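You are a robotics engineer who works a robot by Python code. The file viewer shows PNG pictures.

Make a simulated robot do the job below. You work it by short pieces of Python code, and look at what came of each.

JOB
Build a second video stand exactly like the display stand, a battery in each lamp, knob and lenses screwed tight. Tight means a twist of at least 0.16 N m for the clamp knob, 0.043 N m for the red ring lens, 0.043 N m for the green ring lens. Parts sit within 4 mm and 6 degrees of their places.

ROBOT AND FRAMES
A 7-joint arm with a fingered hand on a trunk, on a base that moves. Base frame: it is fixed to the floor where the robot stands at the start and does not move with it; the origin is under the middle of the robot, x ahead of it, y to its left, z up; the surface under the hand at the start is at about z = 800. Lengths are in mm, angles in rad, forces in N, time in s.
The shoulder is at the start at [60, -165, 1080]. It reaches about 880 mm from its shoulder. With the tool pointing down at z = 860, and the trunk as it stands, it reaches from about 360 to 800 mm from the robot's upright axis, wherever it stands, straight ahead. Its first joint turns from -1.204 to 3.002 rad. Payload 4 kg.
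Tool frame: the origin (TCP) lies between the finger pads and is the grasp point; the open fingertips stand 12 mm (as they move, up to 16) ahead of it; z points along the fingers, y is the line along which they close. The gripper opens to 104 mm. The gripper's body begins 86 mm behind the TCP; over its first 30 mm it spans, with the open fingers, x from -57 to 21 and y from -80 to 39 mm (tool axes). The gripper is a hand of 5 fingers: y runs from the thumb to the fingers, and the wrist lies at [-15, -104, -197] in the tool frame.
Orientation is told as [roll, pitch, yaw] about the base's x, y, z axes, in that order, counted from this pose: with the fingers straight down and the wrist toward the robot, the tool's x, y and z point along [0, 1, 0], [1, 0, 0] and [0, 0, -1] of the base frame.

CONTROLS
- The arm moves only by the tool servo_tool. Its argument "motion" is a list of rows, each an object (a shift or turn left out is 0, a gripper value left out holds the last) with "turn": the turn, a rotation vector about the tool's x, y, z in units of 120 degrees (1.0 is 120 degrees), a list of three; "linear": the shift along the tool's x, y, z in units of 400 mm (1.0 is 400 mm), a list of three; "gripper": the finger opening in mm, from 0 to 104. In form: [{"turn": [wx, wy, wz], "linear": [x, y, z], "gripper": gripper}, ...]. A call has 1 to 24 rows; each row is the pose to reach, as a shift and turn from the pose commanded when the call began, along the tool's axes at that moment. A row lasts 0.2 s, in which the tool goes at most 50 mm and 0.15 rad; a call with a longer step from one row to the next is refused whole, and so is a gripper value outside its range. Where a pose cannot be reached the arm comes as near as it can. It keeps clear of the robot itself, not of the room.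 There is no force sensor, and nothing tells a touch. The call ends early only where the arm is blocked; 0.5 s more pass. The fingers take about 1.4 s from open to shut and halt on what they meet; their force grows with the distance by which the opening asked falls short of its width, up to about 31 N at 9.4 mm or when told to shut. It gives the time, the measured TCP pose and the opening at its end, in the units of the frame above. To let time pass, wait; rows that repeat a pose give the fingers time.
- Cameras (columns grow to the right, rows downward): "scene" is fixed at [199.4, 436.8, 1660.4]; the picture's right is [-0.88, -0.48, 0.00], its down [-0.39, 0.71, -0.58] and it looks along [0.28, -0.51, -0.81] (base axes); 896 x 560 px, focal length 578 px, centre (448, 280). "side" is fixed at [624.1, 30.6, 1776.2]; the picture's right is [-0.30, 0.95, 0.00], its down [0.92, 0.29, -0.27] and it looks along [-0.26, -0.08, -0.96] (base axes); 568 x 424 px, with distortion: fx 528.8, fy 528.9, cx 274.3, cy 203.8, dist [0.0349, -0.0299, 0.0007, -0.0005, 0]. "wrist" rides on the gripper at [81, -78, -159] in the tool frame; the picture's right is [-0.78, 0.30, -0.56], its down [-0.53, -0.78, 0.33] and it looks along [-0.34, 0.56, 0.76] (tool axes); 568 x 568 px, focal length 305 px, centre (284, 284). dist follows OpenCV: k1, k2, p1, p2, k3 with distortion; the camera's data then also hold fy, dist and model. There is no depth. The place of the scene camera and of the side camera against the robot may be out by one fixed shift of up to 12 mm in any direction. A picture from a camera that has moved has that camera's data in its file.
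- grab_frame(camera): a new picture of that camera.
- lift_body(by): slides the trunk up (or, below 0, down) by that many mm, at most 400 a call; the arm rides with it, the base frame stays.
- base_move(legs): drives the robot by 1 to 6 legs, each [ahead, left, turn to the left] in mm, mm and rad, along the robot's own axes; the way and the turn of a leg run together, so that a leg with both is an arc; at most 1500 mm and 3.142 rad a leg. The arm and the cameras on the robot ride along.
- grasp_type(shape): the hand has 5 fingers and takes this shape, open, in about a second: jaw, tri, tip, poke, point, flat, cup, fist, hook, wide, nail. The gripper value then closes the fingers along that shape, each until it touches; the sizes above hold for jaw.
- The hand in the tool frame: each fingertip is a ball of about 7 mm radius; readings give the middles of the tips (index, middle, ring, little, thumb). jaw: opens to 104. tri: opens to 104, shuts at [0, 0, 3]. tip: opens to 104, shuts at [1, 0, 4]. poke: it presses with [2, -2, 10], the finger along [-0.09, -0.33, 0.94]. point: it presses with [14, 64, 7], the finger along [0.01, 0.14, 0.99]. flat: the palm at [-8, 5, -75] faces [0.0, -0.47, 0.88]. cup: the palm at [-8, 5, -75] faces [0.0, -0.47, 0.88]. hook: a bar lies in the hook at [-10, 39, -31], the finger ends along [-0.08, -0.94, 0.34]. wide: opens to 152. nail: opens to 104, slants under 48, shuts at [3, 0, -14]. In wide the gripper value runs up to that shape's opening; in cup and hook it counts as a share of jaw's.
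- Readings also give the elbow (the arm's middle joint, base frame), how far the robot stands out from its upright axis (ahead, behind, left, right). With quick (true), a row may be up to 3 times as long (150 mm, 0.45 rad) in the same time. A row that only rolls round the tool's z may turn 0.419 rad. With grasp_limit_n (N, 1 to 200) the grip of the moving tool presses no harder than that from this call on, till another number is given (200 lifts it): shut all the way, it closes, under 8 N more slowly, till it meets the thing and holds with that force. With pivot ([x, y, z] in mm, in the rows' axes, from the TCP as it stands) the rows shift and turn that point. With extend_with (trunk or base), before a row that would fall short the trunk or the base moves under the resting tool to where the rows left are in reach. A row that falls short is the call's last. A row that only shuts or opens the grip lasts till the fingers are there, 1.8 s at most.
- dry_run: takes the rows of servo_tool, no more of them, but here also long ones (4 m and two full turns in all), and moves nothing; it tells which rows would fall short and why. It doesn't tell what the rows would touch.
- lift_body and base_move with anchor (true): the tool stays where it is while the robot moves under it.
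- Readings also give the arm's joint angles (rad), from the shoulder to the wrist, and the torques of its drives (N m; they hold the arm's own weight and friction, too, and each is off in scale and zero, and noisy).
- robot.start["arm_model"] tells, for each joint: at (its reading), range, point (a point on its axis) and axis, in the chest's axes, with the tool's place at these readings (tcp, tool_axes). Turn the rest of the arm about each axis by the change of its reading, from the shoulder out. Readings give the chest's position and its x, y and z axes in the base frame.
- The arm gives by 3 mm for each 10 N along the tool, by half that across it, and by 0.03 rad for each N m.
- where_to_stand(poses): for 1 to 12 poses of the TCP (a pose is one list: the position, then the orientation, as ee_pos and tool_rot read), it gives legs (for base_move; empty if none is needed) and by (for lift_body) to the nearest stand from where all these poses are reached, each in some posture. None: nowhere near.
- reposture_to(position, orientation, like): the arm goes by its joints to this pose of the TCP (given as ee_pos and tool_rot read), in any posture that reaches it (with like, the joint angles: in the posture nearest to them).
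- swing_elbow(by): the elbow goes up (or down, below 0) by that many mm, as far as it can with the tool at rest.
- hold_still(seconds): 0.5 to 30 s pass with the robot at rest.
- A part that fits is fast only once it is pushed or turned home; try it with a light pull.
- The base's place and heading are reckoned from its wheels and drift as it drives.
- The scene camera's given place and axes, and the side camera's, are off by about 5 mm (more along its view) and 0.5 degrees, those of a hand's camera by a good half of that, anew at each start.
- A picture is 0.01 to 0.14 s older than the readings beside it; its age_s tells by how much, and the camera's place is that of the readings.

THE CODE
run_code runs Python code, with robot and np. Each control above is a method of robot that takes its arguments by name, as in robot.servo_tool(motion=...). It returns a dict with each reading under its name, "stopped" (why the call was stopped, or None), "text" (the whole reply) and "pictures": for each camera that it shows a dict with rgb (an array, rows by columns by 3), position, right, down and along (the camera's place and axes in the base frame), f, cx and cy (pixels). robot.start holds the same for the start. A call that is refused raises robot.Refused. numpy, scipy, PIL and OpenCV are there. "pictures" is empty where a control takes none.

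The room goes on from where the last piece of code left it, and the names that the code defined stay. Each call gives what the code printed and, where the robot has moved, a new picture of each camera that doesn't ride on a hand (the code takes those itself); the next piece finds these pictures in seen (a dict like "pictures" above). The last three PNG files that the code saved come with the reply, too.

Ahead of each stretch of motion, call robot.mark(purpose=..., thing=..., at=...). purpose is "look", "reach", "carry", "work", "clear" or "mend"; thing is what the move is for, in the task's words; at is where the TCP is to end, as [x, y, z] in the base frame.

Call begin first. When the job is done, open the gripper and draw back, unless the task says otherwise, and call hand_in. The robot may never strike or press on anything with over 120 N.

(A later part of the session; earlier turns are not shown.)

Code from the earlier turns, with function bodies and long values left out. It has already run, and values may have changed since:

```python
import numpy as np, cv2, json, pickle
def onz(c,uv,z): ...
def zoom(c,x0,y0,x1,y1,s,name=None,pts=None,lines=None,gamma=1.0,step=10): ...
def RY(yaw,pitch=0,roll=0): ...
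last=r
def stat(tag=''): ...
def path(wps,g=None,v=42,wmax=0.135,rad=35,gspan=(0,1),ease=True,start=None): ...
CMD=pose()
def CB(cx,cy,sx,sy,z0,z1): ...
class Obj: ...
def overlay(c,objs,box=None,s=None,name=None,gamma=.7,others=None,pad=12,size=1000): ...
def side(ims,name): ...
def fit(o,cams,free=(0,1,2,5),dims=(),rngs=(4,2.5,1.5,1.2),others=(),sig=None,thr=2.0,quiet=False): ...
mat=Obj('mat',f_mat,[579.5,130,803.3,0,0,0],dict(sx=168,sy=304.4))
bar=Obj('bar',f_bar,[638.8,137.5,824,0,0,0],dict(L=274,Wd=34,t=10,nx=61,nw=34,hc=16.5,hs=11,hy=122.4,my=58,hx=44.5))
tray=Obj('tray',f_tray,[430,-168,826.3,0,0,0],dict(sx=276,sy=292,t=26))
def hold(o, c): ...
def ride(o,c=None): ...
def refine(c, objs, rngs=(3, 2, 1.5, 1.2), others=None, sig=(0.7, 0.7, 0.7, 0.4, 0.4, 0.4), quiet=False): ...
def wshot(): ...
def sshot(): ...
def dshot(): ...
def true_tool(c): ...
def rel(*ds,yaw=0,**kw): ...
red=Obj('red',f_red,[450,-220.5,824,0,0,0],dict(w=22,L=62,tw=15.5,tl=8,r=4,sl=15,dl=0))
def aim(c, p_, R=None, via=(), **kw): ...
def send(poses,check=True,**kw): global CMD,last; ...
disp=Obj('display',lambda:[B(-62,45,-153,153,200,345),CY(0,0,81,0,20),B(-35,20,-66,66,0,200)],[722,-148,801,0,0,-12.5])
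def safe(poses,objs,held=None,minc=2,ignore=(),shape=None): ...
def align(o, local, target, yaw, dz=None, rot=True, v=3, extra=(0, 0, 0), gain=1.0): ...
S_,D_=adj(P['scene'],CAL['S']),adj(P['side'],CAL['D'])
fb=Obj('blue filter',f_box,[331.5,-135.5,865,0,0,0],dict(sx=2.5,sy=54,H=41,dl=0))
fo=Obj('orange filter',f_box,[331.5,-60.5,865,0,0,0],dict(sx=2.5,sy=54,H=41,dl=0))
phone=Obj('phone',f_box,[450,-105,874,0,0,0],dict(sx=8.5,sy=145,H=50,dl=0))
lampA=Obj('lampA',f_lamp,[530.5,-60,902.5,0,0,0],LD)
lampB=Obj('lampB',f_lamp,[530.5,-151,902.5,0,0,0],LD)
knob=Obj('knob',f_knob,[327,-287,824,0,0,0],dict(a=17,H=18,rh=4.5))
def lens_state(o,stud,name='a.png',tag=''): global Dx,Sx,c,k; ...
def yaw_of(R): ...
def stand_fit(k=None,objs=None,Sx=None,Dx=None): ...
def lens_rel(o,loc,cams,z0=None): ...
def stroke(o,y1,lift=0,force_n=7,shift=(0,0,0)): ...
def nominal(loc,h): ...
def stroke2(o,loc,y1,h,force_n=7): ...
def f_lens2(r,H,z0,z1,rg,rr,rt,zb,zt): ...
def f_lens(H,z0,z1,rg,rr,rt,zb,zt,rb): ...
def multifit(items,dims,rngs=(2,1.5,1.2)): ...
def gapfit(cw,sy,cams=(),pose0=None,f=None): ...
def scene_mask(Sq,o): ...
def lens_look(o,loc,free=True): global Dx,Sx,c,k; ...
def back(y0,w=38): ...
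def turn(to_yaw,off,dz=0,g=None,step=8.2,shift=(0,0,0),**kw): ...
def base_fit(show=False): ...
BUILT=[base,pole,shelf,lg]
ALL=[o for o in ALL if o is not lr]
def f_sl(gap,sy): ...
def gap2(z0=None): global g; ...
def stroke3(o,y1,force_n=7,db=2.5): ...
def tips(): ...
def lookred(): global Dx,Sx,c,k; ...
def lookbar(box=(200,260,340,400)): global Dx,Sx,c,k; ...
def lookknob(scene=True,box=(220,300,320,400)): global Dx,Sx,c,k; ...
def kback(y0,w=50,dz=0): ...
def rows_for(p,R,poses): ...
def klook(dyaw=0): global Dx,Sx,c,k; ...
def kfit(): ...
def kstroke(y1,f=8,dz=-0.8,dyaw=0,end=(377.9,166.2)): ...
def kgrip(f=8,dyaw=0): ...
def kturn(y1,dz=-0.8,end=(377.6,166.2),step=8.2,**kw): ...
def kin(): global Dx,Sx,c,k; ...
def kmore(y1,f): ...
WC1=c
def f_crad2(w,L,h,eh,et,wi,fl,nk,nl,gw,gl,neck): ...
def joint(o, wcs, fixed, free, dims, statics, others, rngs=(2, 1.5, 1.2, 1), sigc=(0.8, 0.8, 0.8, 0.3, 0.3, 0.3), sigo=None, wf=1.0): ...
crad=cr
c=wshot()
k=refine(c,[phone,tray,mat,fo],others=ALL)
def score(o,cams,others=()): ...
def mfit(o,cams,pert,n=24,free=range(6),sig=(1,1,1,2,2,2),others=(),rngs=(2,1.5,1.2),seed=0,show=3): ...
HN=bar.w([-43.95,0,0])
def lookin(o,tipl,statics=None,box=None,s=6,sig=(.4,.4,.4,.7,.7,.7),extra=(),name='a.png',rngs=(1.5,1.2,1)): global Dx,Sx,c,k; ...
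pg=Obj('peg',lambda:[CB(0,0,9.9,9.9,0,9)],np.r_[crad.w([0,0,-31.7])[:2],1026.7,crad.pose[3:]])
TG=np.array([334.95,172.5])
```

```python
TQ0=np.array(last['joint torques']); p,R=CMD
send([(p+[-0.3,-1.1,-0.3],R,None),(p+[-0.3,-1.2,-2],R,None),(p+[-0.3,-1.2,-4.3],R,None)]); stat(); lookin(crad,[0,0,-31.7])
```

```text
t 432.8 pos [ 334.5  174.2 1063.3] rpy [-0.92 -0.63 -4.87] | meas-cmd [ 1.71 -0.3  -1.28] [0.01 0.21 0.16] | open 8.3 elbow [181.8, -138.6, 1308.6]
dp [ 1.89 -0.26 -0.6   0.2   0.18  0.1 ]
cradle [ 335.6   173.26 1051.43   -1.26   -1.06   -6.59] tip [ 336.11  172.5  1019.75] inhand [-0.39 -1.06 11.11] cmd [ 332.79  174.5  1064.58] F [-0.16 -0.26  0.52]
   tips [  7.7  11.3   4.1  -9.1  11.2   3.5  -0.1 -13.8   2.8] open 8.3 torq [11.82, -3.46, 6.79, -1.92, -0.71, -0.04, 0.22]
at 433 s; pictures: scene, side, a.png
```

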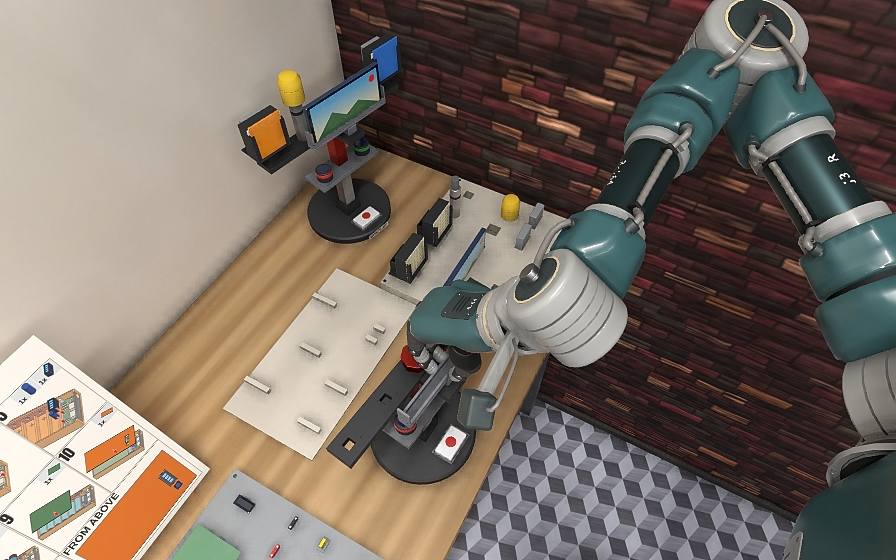

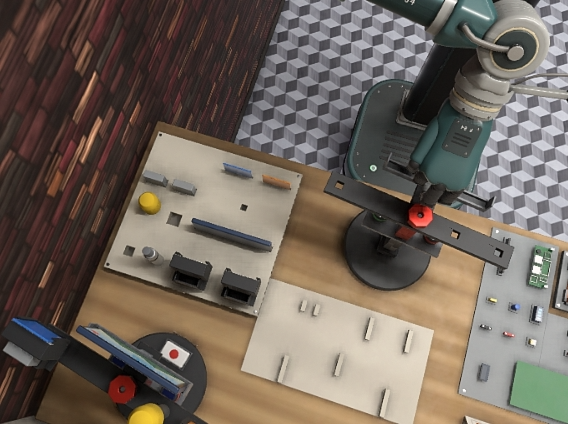

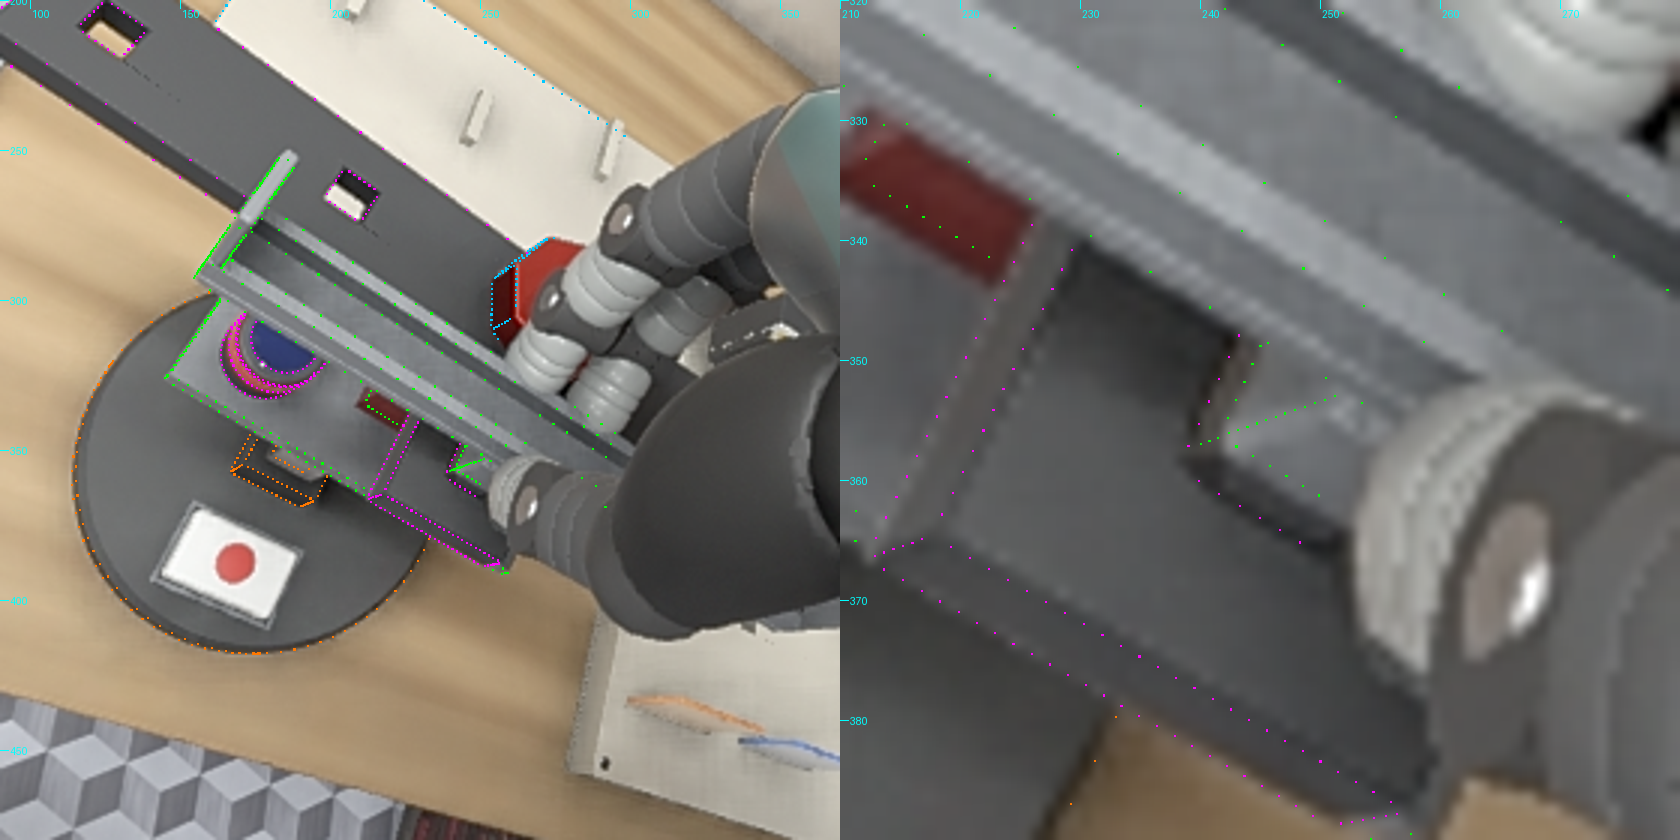

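```python
rel((-0.2,-0.6,-10.5),v=4); lookin(crad,[0,0,-15],name='b.png')
robot.mark(purpose='work',thing='phone cradle',at=(CMD[0]+[0,0,-3]).tolist())
p,R=CMD
send([(p+[0,0,-1],R,0),(p+[0,0,-3],R,0),(p+[0,0,-5.5],R,0),(p+[0,0,-7.5],R,0)],grasp_limit_n=24); stat(); lookin(crad,[0,0,-15])
```

```text
t 433.9 pos [ 334.7  173.3 1053. ] rpy [-0.92 -0.63 -4.87] | meas-cmd [ 2.11 -0.6  -1.08] [0.01 0.21 0.16] | open 8.1 elbow [185.2, -140.1, 1301.4]
dp [ 1.05 -0.72 -0.68  0.24 -0.03  0.1 ]
cradle [ 335.24  172.67 1041.03   -0.51   -1.     -6.02] tip [ 335.49  172.51 1026.04] inhand [ 0.   -1.21 10.94] cmd [ 332.59  173.9  1054.08] F [ 0.16  1.47 -0.02]
   tips [  7.7  11.3   4.1  -7.9  10.9   3.2  -0.1 -13.8   2.8] open 8.1 torq [11.68, -2.4, 6.91, -1.97, -0.76, 0.02, 0.12]
 t 435.1 pos [ 334.7  173.9 1049. ] rpy [-0.8  -0.92 -5.16] | meas-cmd [ 2.11 -0.    2.42] [ 0.1  -0.09 -0.12] | open 8.0 elbow [187.6, -136.3, 1302.1]
dp [ 2.34 -1.69 -1.42  0.19  0.18  0.11]
cradle [ 335.92  172.47 1036.86   -0.63   -1.42   -6.24] tip [ 336.27  172.27 1021.86] inhand [-0.48 -0.9  10.82] cmd [ 332.59  173.9  1046.58] F [ 0.97 -2.71  7.41]
   tips [  9.6  11.4   4.   -8.8  10.2   3.3   0.2 -13.3   3.5] open 8.0 torq [8.68, -4.36, 5.14, -0.76, 0.13, 0.48, 0.23]
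at 435 s; pictures: scene, side, b.png, a.png
```

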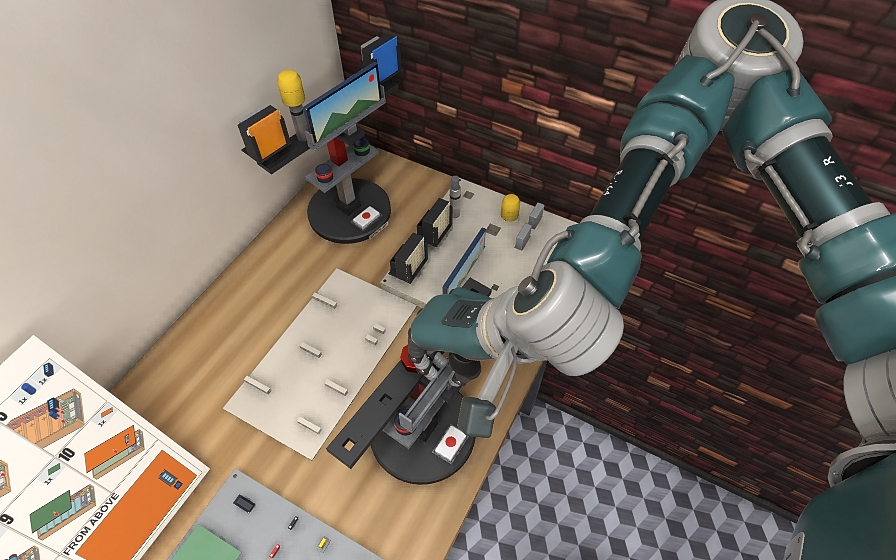

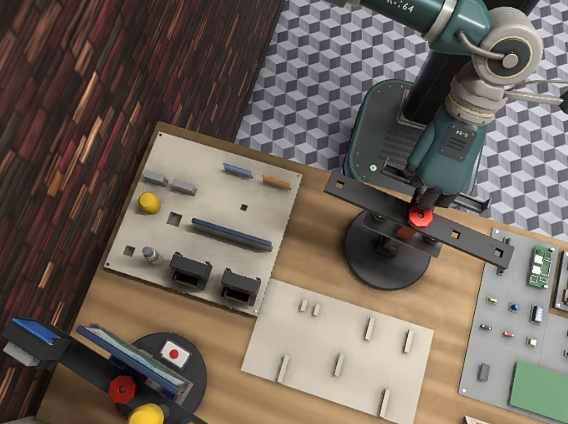

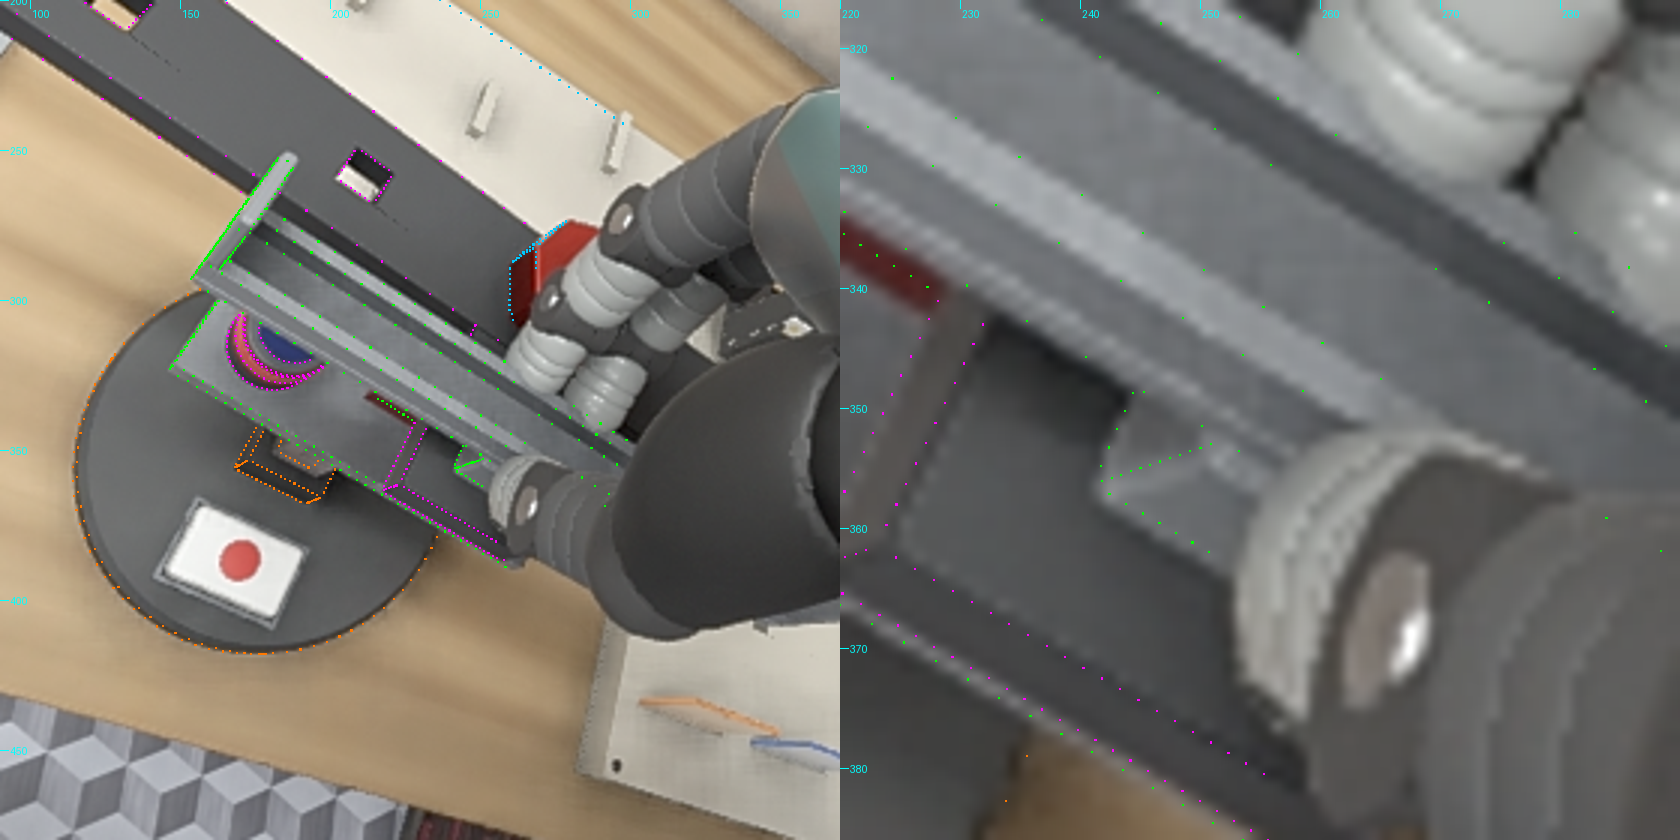

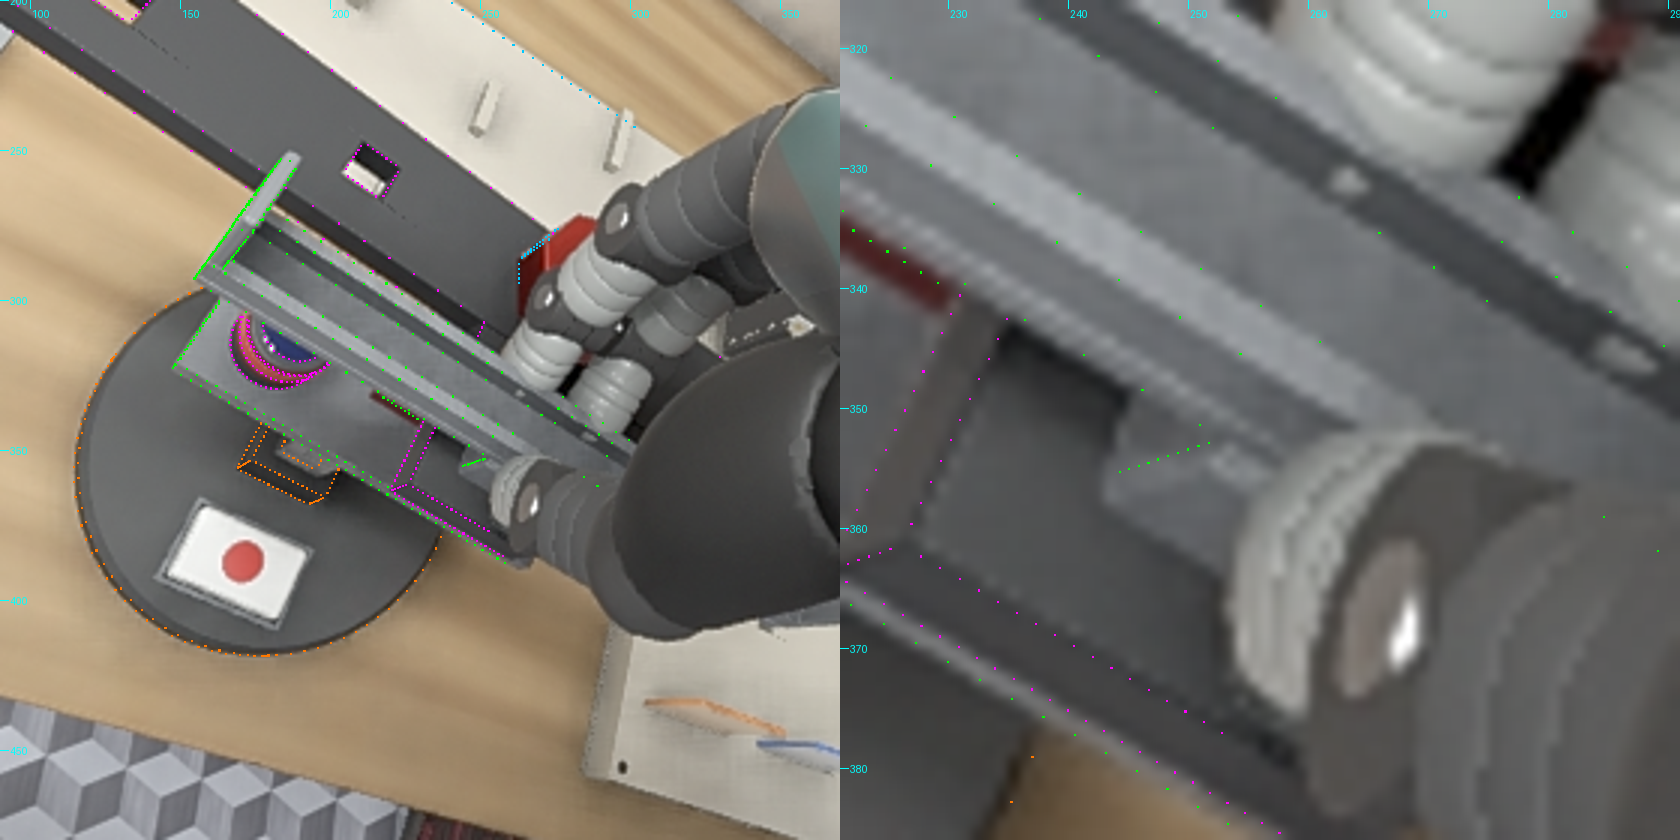

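```python
send([(p+[0,0,-10],R,0),(p+[0,0,-12.5],R,0)]); stat(); lookin(crad,[0,0,-15],name='b.png')
send([(p+[0,0,-8],R,0),(p+[0,0,-4],R,0),(p+[0,0,-1.5],R,0)]); stat(); lookin(crad,[0,0,-15])
```

```text
t 435.7 pos [ 334.9  174.5 1047.7] rpy [-0.8  -1.09 -5.16] | meas-cmd [2.31 0.6  6.12] [ 0.09 -0.26 -0.12] | open 8.4 elbow [185.0, -141.9, 1300.1]
dp [ 1.71 -0.96 -0.44  0.18  0.21  0.1 ]
cradle [ 335.54  172.44 1037.69   -0.95   -1.57   -6.46] tip [ 335.92  172.14 1022.7 ] inhand [-0.67 -1.36  9.45] cmd [ 332.59  173.9  1041.58] F [ 0.64 -0.59 14.74]
   tips [  9.6  11.4   4.   -8.8  10.2   3.3   0.2 -13.3   3.5] open 8.4 torq [6.07, -3.56, 2.03, -0.54, 0.72, 0.61, 0.13]
 t 436.8 pos [ 335.7  173.1 1049.6] rpy [-1.03 -0.63 -4.98] | meas-cmd [ 3.11 -0.8  -2.98] [-0.1   0.22  0.04] | open 7.4 elbow [184.1, -139.2, 1302.0]
dp [ 1.45  0.35 -0.37  0.31 -0.03  0.09]
cradle [ 335.29  172.43 1038.11   -0.66   -1.45   -6.3 ] tip [ 335.65  172.22 1023.12] inhand [-0.34 -1.27 10.94] cmd [ 332.59  173.9  1052.58] F [ 1.58 -1.28 -5.31]
   tips [  8.5   9.8   3.8  -5.9  11.4   3.9   0.2 -13.3   3.5] open 7.4 torq [13.45, -3.2, 9.02, -1.35, -1.33, 0.6, 0.34]
at 437 s; pictures: scene, side, b.png, a.png
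```

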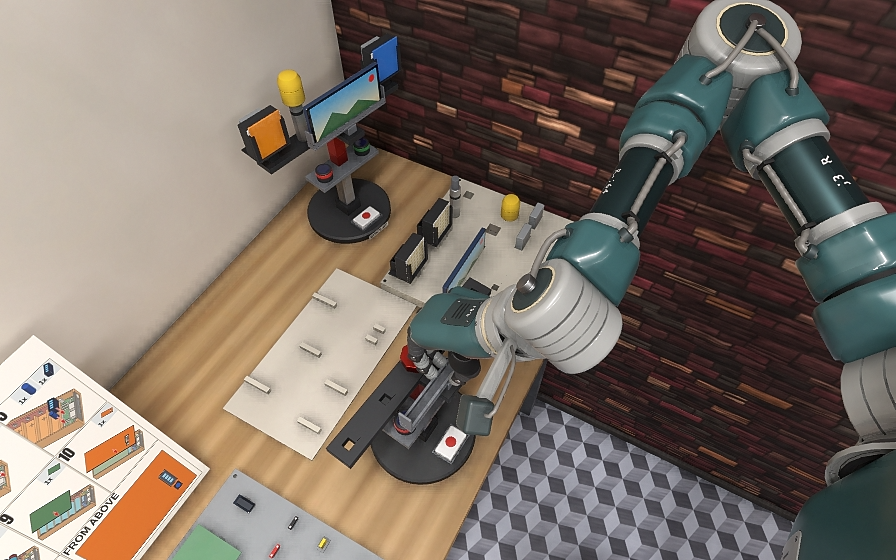

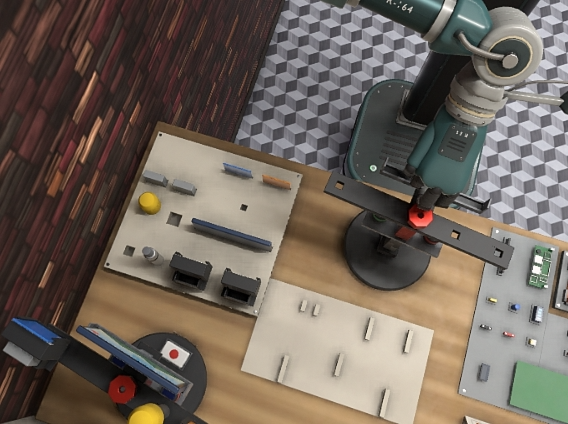

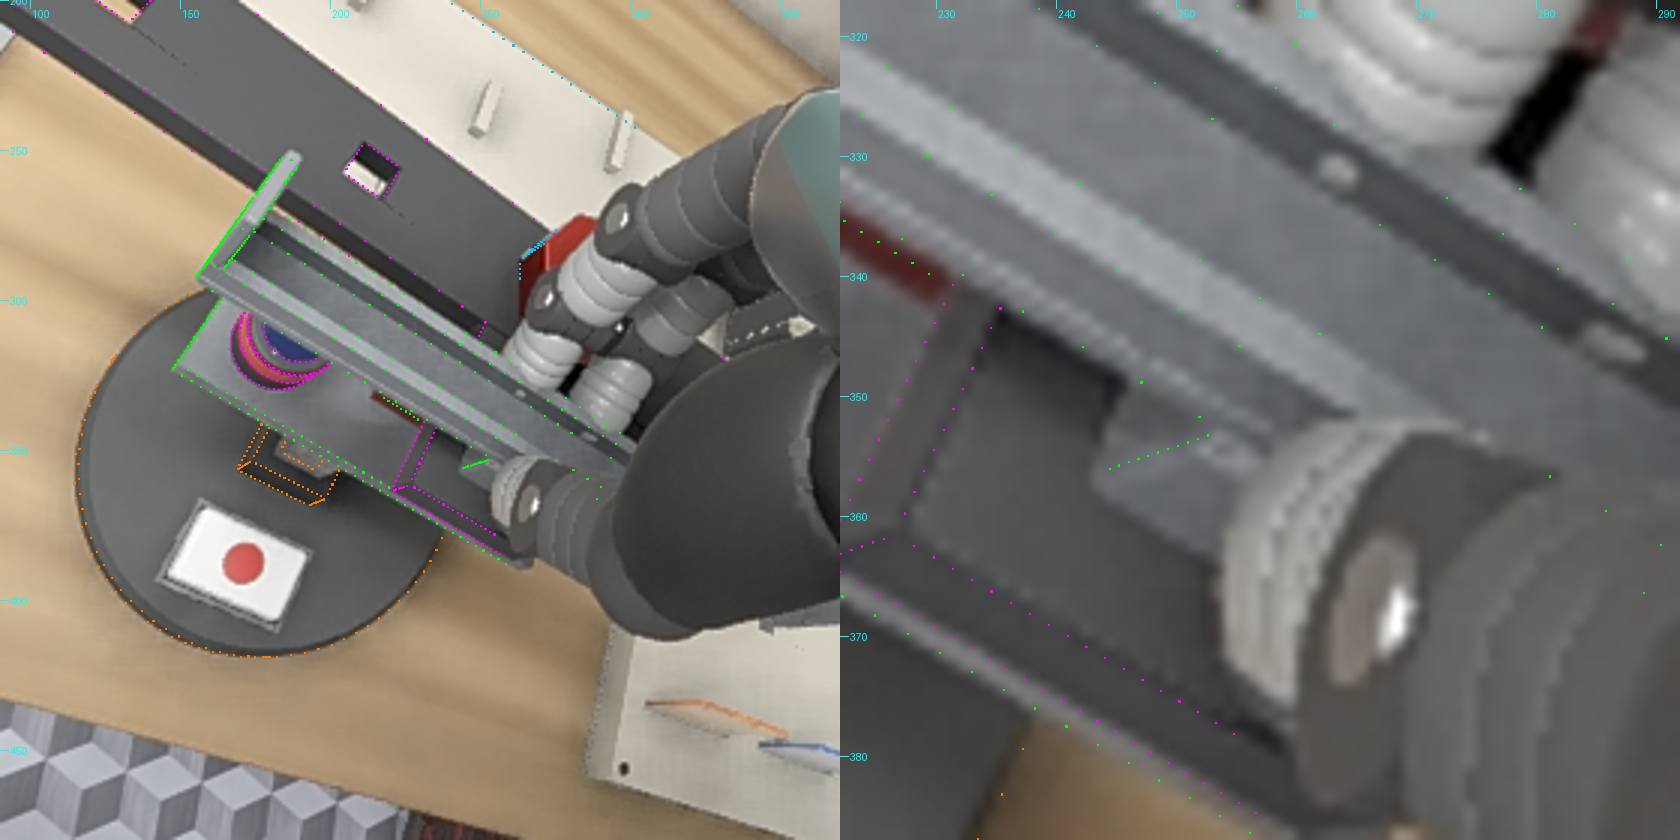

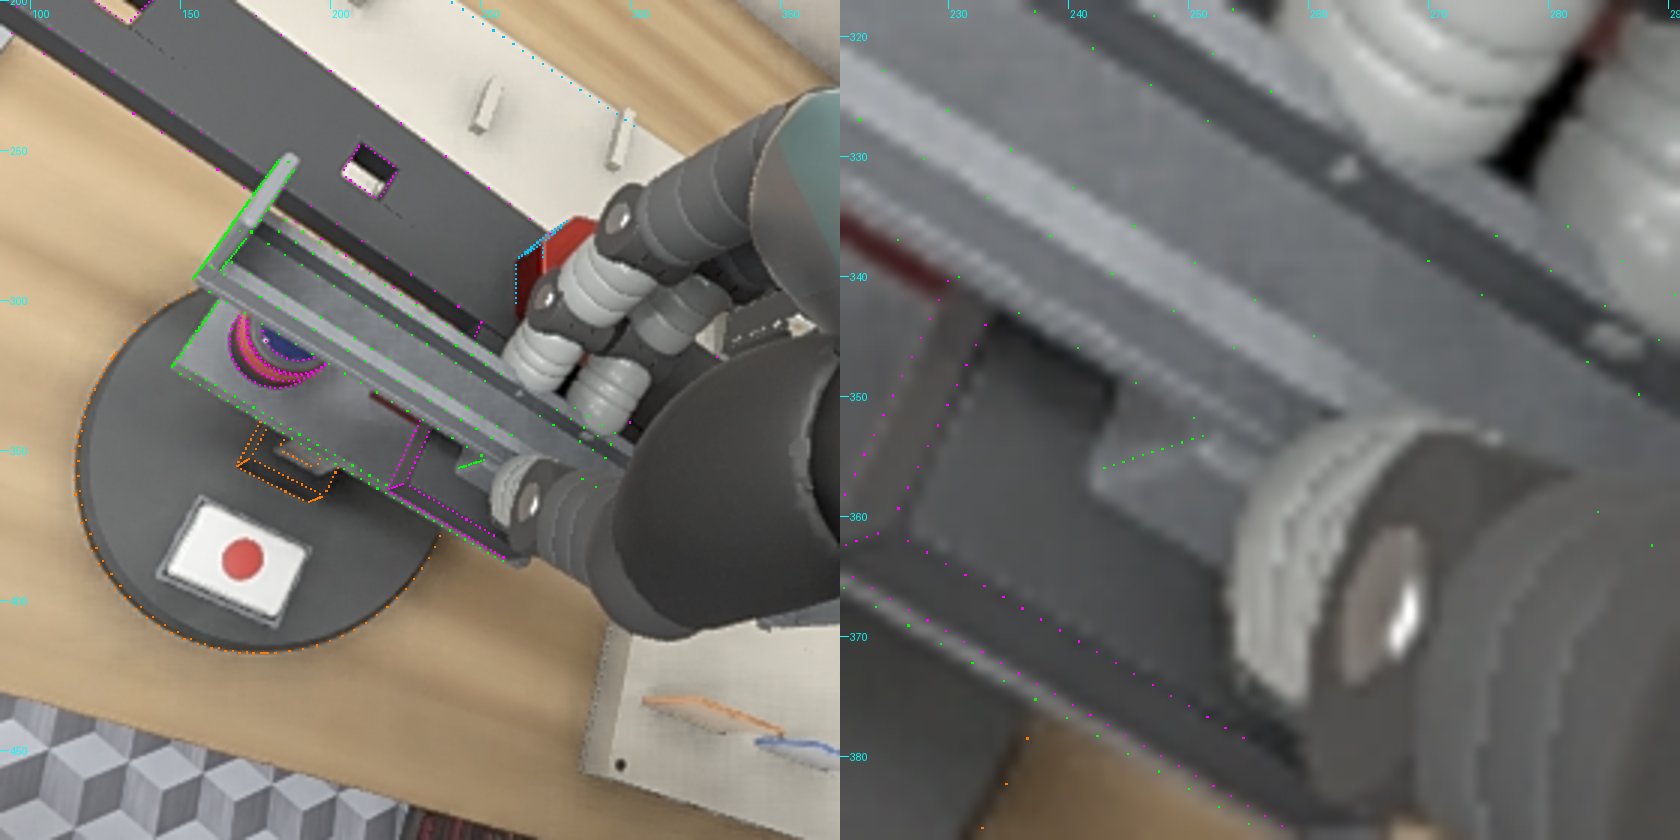

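```python
crad.pose[:]=[*HN[:2],1039.3,0,0,-6.5]; BUILT.append(crad)
robot.mark(purpose='clear',thing='phone cradle',at=(CMD[0]+[0,0,55]).tolist())
p=CMD[0]+[1.5,-0.5,-2.5]; R=CMD[1]
send([(p,R,None),(p,R,22)]); tips()
GP=np.array([449.83+1.5,-106.2,868.5])
ps=path([(p+[0,0,58],R),(np.array([400,30,1100.]),RY(-3)),(GP+[0,0,120],RY(0)),(GP+[0,0,36],RY(0))],g=28,gspan=(0.2,0.8))
safe(ps,ALL+BUILT+[disp],minc=1,ignore=('cradle','knob'))
robot.mark(purpose='reach',thing='phone',at=GP.tolist())
send(ps); stat(); tips()
c=wshot(); Sx=sshot(); Sx['cam']='scene'; Dx=dshot(); Dx['cam']='side'
k=refine(c,[phone,tray,mat,fo,fb],others=ALL); tt=true_tool(c); print(tt[0],CMD[0])
c2=Obj('cradle',f_crad2,crad.pose,dict(crad.dims)); fit(c2,[Sx,Dx],free=range(6),rngs=(2.5,1.5,1.2),others=[bar,knob],sig=[1,1,1,2,2,3])
b2=Obj('bar',bar.f,bar.pose,dict(bar.dims)); fit(b2,[Sx,Dx],free=range(6),rngs=(2.5,1.5,1.2),others=[red,knob,crad],sig=[1,1,1,2,2,3])
WP1=c
side([overlay(k,[phone,fo,fb,lampA,lampB],(100,150,400,450),3),overlay(Sx,[c2,b2],(385,310,505,430),7)],'a.png')
```

```text
tips [  9.3  17.5   3.7  -8.1  18.    4.2  -0.2 -19.    2.9] open 22.4 torq [11.88, -2.31, 6.76, -1.72, -0.71, -0.2, 0.13]
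13 rows; clearance {'red': (22.5, 'tip', 0), 'bar': (21.8, 'th', 0), 'knob': (8.4, 'tip', 0), 'cradle': (3.9, 'tip', 0), 'phone': (24.0, 'th', 12)}
 t 442.2 pos [ 453.3 -106.8  903.2] rpy [ 0.06  0.4  -0.17] | meas-cmd [ 1.97 -0.6  -1.3 ] [ 0.06  0.4  -0.17] | open 27.1 elbow [70.8, -224.4, 1225.7]
   tips [  9.1  21.5   3.9  -6.9  21.2   4.2  -0.1 -22.5   3.5] open 27.1 torq [11.58, -0.8, 8.37, -0.7, -0.2, 0.48, 0.13]
dp [-1.95 -0.84  1.36  0.45 -1.65 -0.21] [('phone', 169), ('tray', 34), ('mat', 40), ('orange filter', 163), ('blue filter', 81)]
[ 450.94 -108.17  905.  ] [ 451.33 -106.2   904.5 ]
cradle [ 334.39  173.03 1039.51   -0.04   -0.12   -6.11] {'w': 15.7, 'L': 152.76, 'h': 10.69, 'eh': 29.35, 'et': 2.91, 'wi': 10.19, 'fl': 3.75, 'nk': 16.0, 'nl': 15.0, 'gw': 9.8, 'gl': 16.7, 'neck': 1.0} sd [0.08 0.13 0.13 0.16 0.46 0.05] [('sc', 388, 0.1), ('si', 332, 0.11)]
bar [ 378.01  168.16 1025.57    0.08    0.26   -6.8 ] {'L': 279.37, 'Wd': 33.65, 't': 9.7, 'nx': 59.7, 'nw': 33.84, 'hc': 16.31, 'hs': 10.45, 'hy': 121.93, 'my': 57.97, 'hx': 43.95} sd [0.07 0.1  0.18 0.11 0.51 0.05] [('sc', 287, 0.15), ('si', 212, 0.17)]
at 442 s; pictures: scene, side, a.png
```

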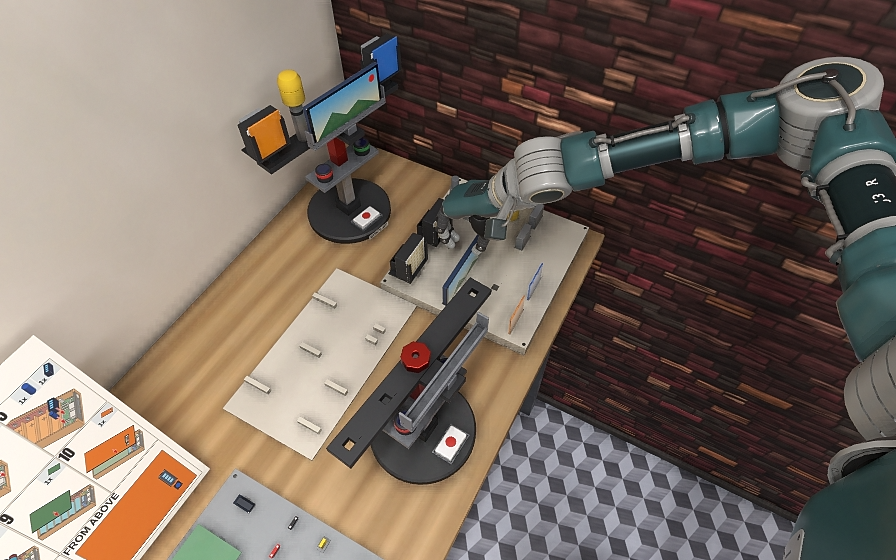

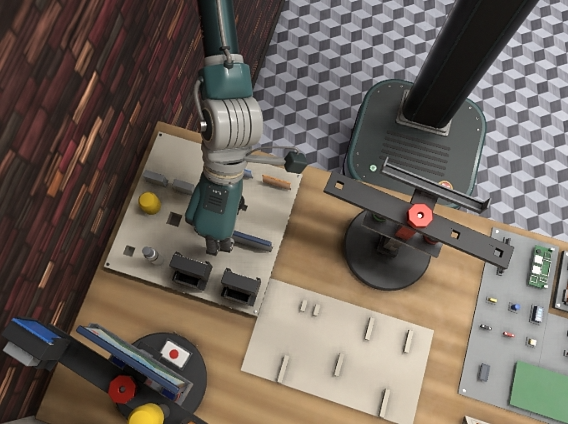

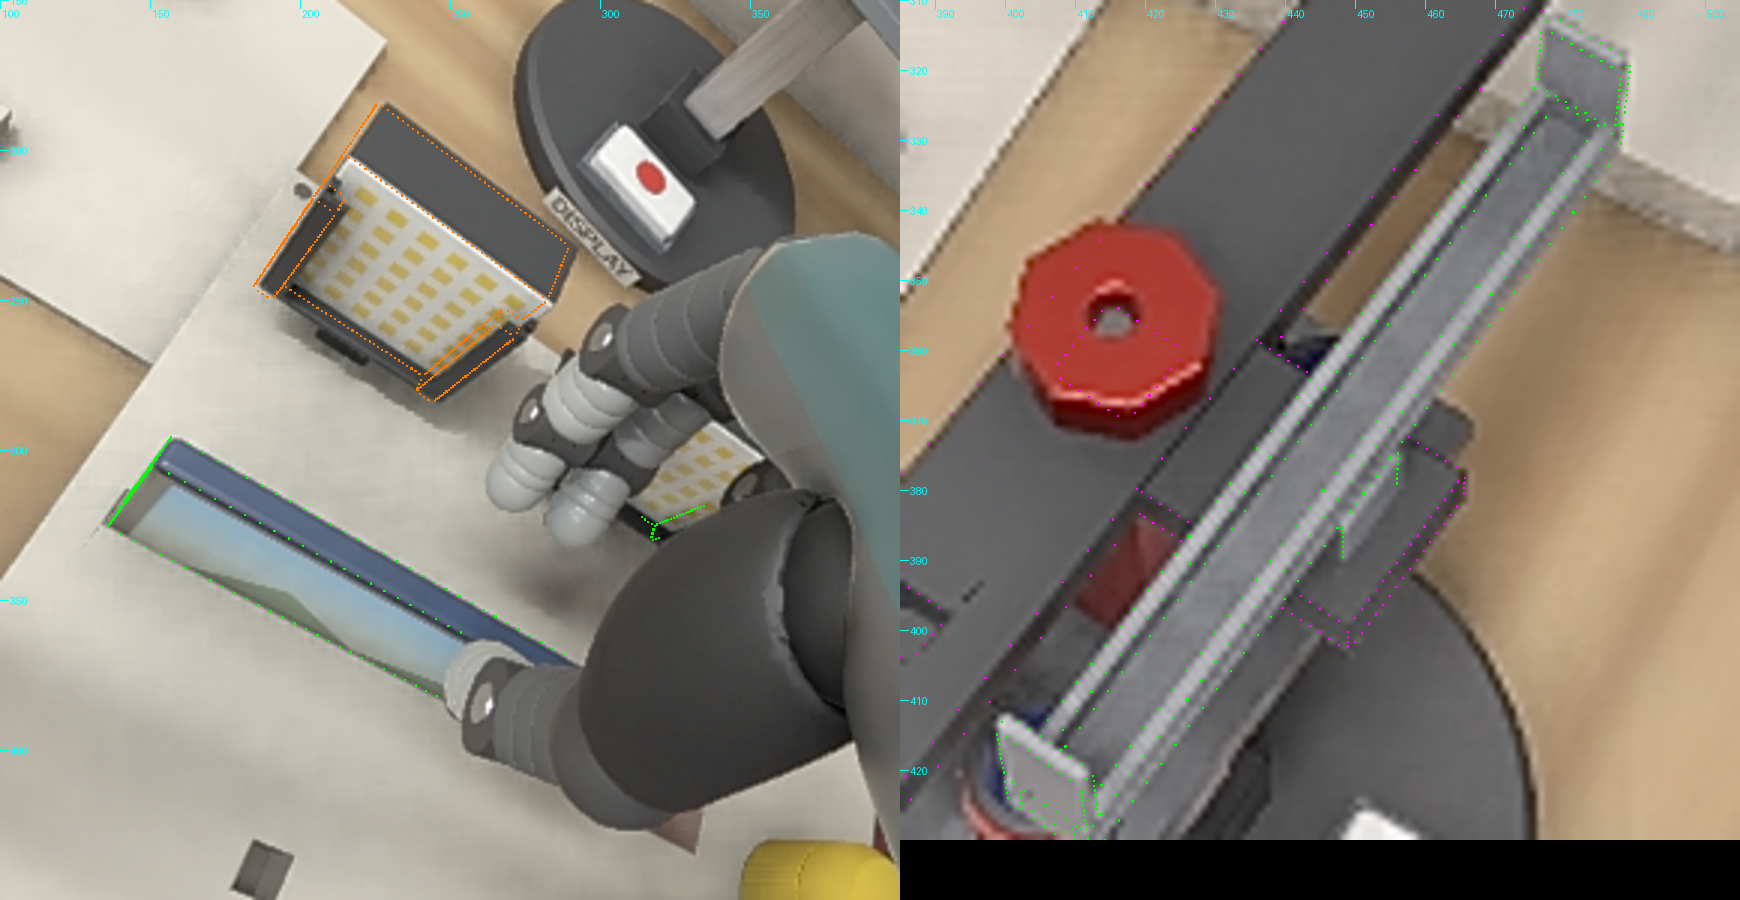

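```python
c['dp']=np.zeros(6)
oth=[o for o in ALL if o is not phone]
k,k1=joint(phone,[c,WC1],[S_,D_],(0,1,2,4,5),('sx','sy'),[tray,mat],oth,sigc=(.8,.8,.8,.2,.2,.2),wf=1.5)
print(true_tool(c)[0])
side([overlay(k,[phone],(125,285,205,365),10),zoom(c,175,175,295,295,7,gamma=.55)],'a.png')
side([zoom(S_,385,190,460,290,9,gamma=.55),zoom(D_,160,240,270,315,9,gamma=.55)],'b.png')
```

```text
dp [-0.15  0.79 -0.71 -0.06  0.01  0.07]
dp [ 0.26  0.29 -1.73  0.    0.19  0.07]
phone [ 449.81 -104.94  873.65    0.      1.49    0.08] {'sx': 7.57, 'sy': 143.81}
[ 452.73 -106.54  902.93]
at 442 s; pictures: a.png, b.png
```

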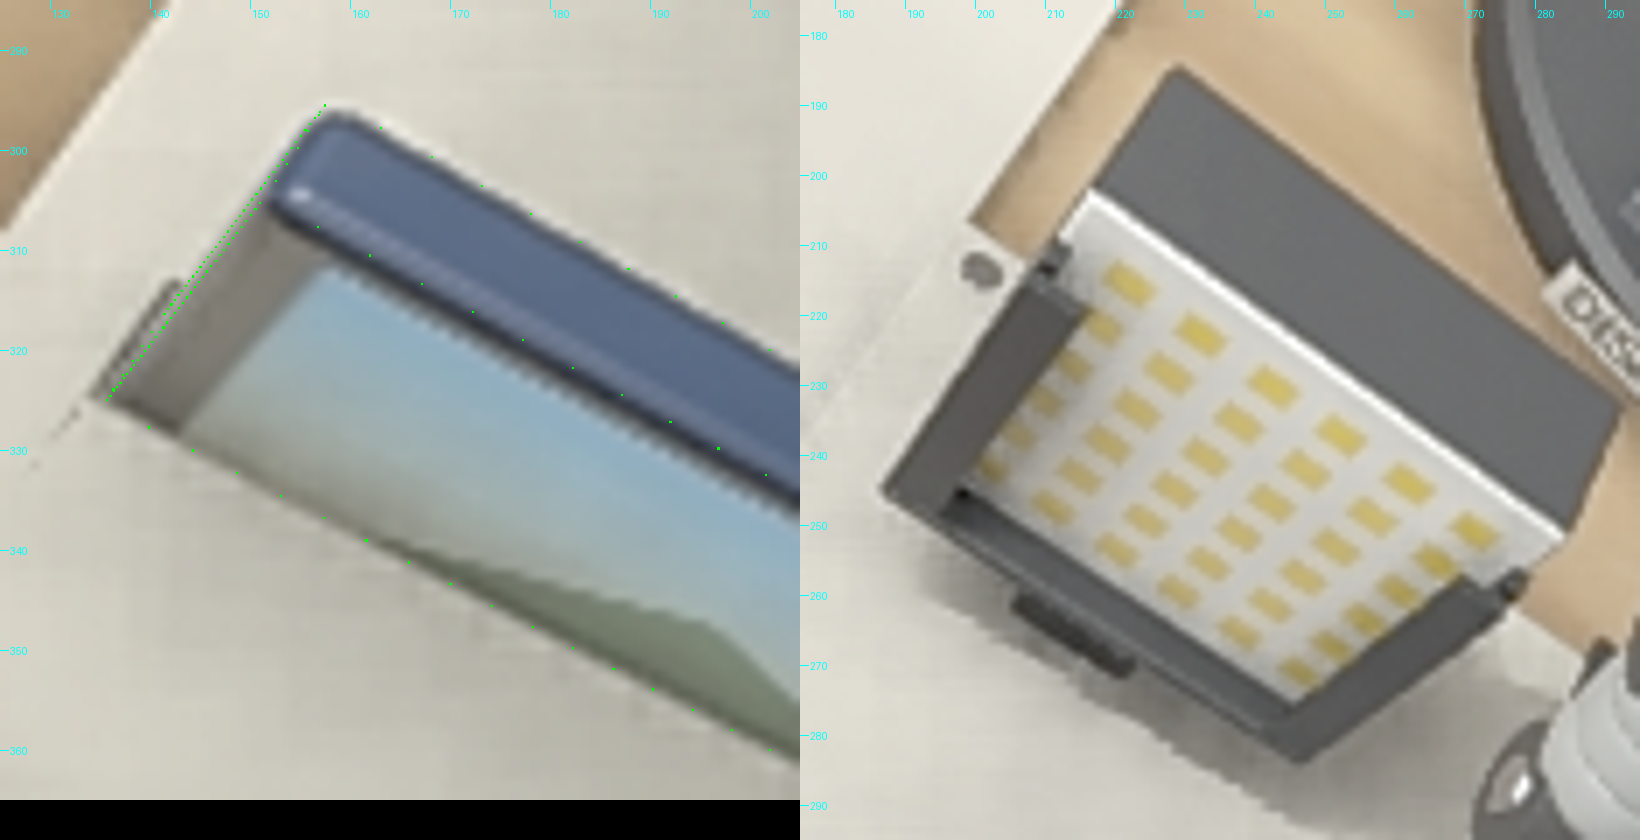

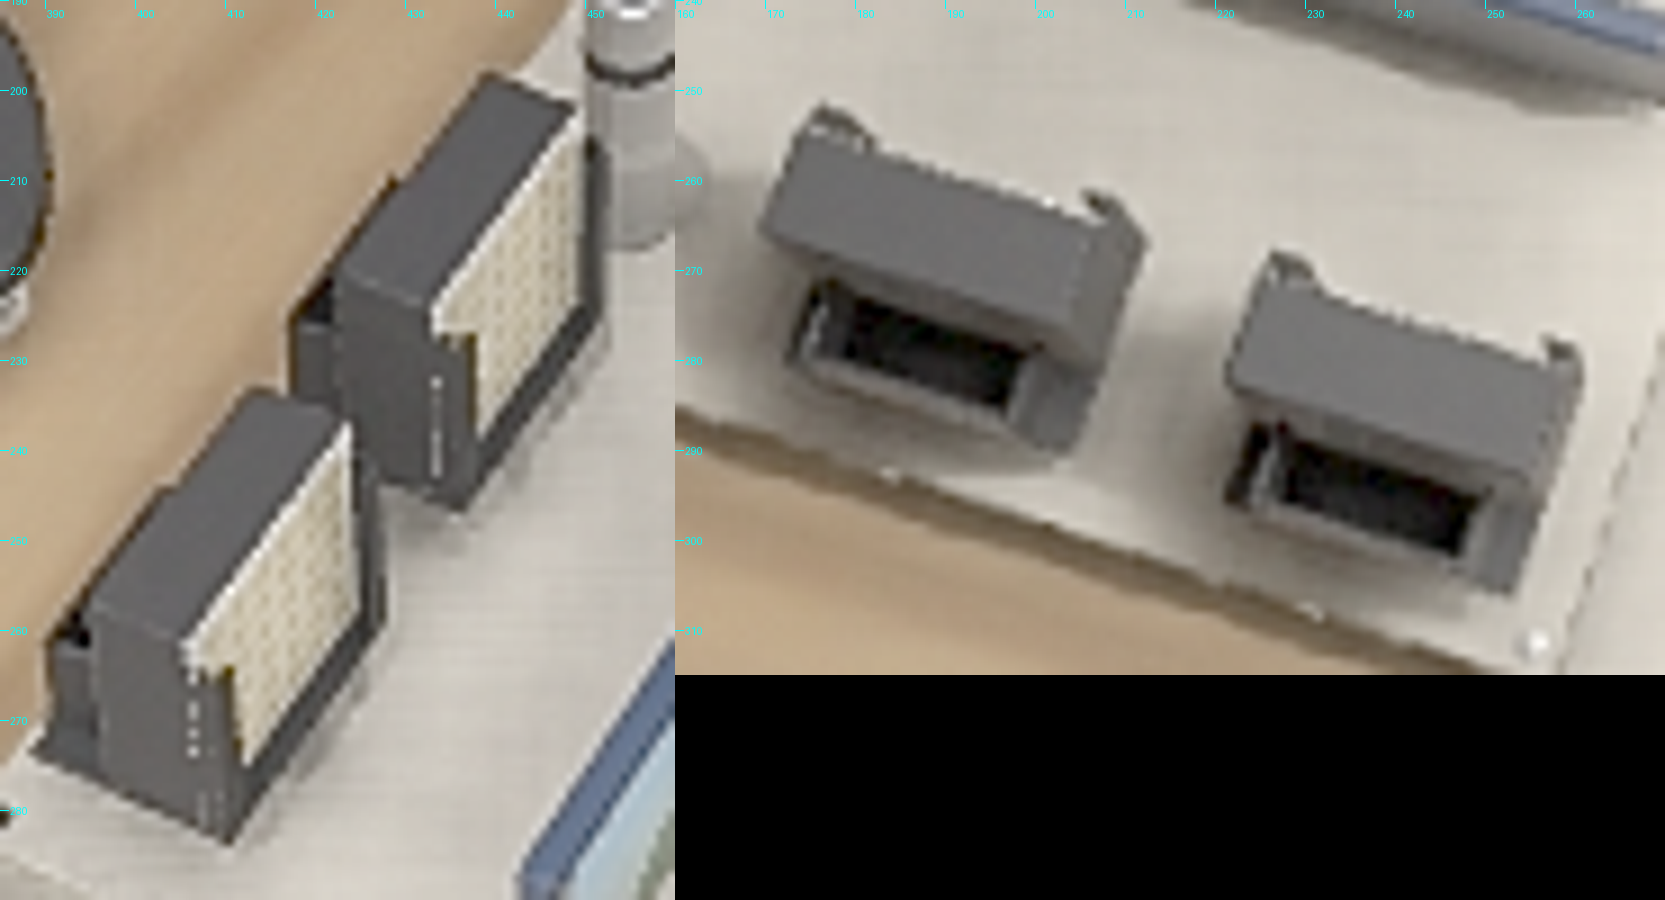

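```python
GP=np.array([449.8+1.4,-105.4,868.0])
aim(c,GP,RY(0),v=16)
c=wshot(); k=refine(c,[phone,tray,mat],others=ALL,sig=(.8,.8,.8,.2,.2,.2)); tt=true_tool(c); d=GP-tt[0]; print(tt[0],d); d=d if np.linalg.norm(d)>1.5 else d*0
p=CMD[0]+d
send([(p,CMD[1],20),(p,CMD[1],0)],grasp_limit_n=22); tips()
c=wshot(); k=refine(c,[tray,mat],others=ALL,sig=(.8,.8,.8,.2,.2,.2)); mfit(phone,[k],np.array([1,.5,.5,.3,1.5,1.5]),n=10,others=oth); hold(phone,c)
robot.mark(purpose='carry',thing='phone',at=[336.,173.,1108.])
rel((0,0,8),(0,0,40),v=12); tips()
c=wshot(); Sx=sshot(); Sx['cam']='scene'; Dx=dshot(); Dx['cam']='side'; phone.dims['dl']=20; ride(phone,c); k=refine(c,[tray,mat],others=ALL,sig=(.8,.8,.8,.2,.2,.2)); ride(phone,c)
side([overlay(k,[phone],(130,230,330,430),4),overlay(Sx,[phone],(425,200,505,300),8)],'a.png')
```

```text
t 443.3 pos [ 449.6 -105.1  867.3] rpy [ 0.46 -0.11 -0.11] | meas-cmd [-0.2  -0.04 -2.27] [ 0.44  0.26 -0.18] | open 27.1 elbow [80.8, -220.0, 1210.8]
dp [ 0.04  0.15 -0.54 -0.    0.23  0.06] [('phone', 156), ('tray', 44), ('mat', 67)]
[ 450.85 -104.81  867.25] [ 0.35 -0.59  0.75]
   tips [  9.4   8.2   4.2  -9.3   8.9   3.7  -0.3 -10.3   2.4] open 4.5 torq [11.06, -0.12, 7.92, -0.96, -0.33, 0.47, 0.2]
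dp [ 1.32  0.17 -0.6   0.    0.44  0.02] [('tray', 41), ('mat', 74)]
  score 106 [ 451.22 -104.86  871.86   -0.56    1.5    -0.29]
  score 105 [ 450.96 -104.83  872.42   -0.58    1.41   -0.29]
  score 105 [ 450.94 -104.84  872.46   -0.57    1.4    -0.29]
in hand phone [-0.13 -0.93 -4.66] [-0.97  1.14 -0.18]
 t 446.6 pos [ 450.6 -103.6  908.3] rpy [ 0.46  0.   -0.11] | meas-cmd [ 0.8   1.46 -1.27] [ 0.44  0.37 -0.18] | open 4.1 elbow [69.0, -228.2, 1230.0]
   tips [  9.3   9.    3.6 -13.1   6.9   3.    1.3 -10.3   2.2] open 4.1 torq [12.59, -2.87, 9.31, -1.19, -0.25, 0.58, 0.16]
dp [ 1.49 -1.27 -1.59  0.    0.47  0.05] [('tray', 48), ('mat', 84)]
at 447 s; pictures: scene, side, a.png
```

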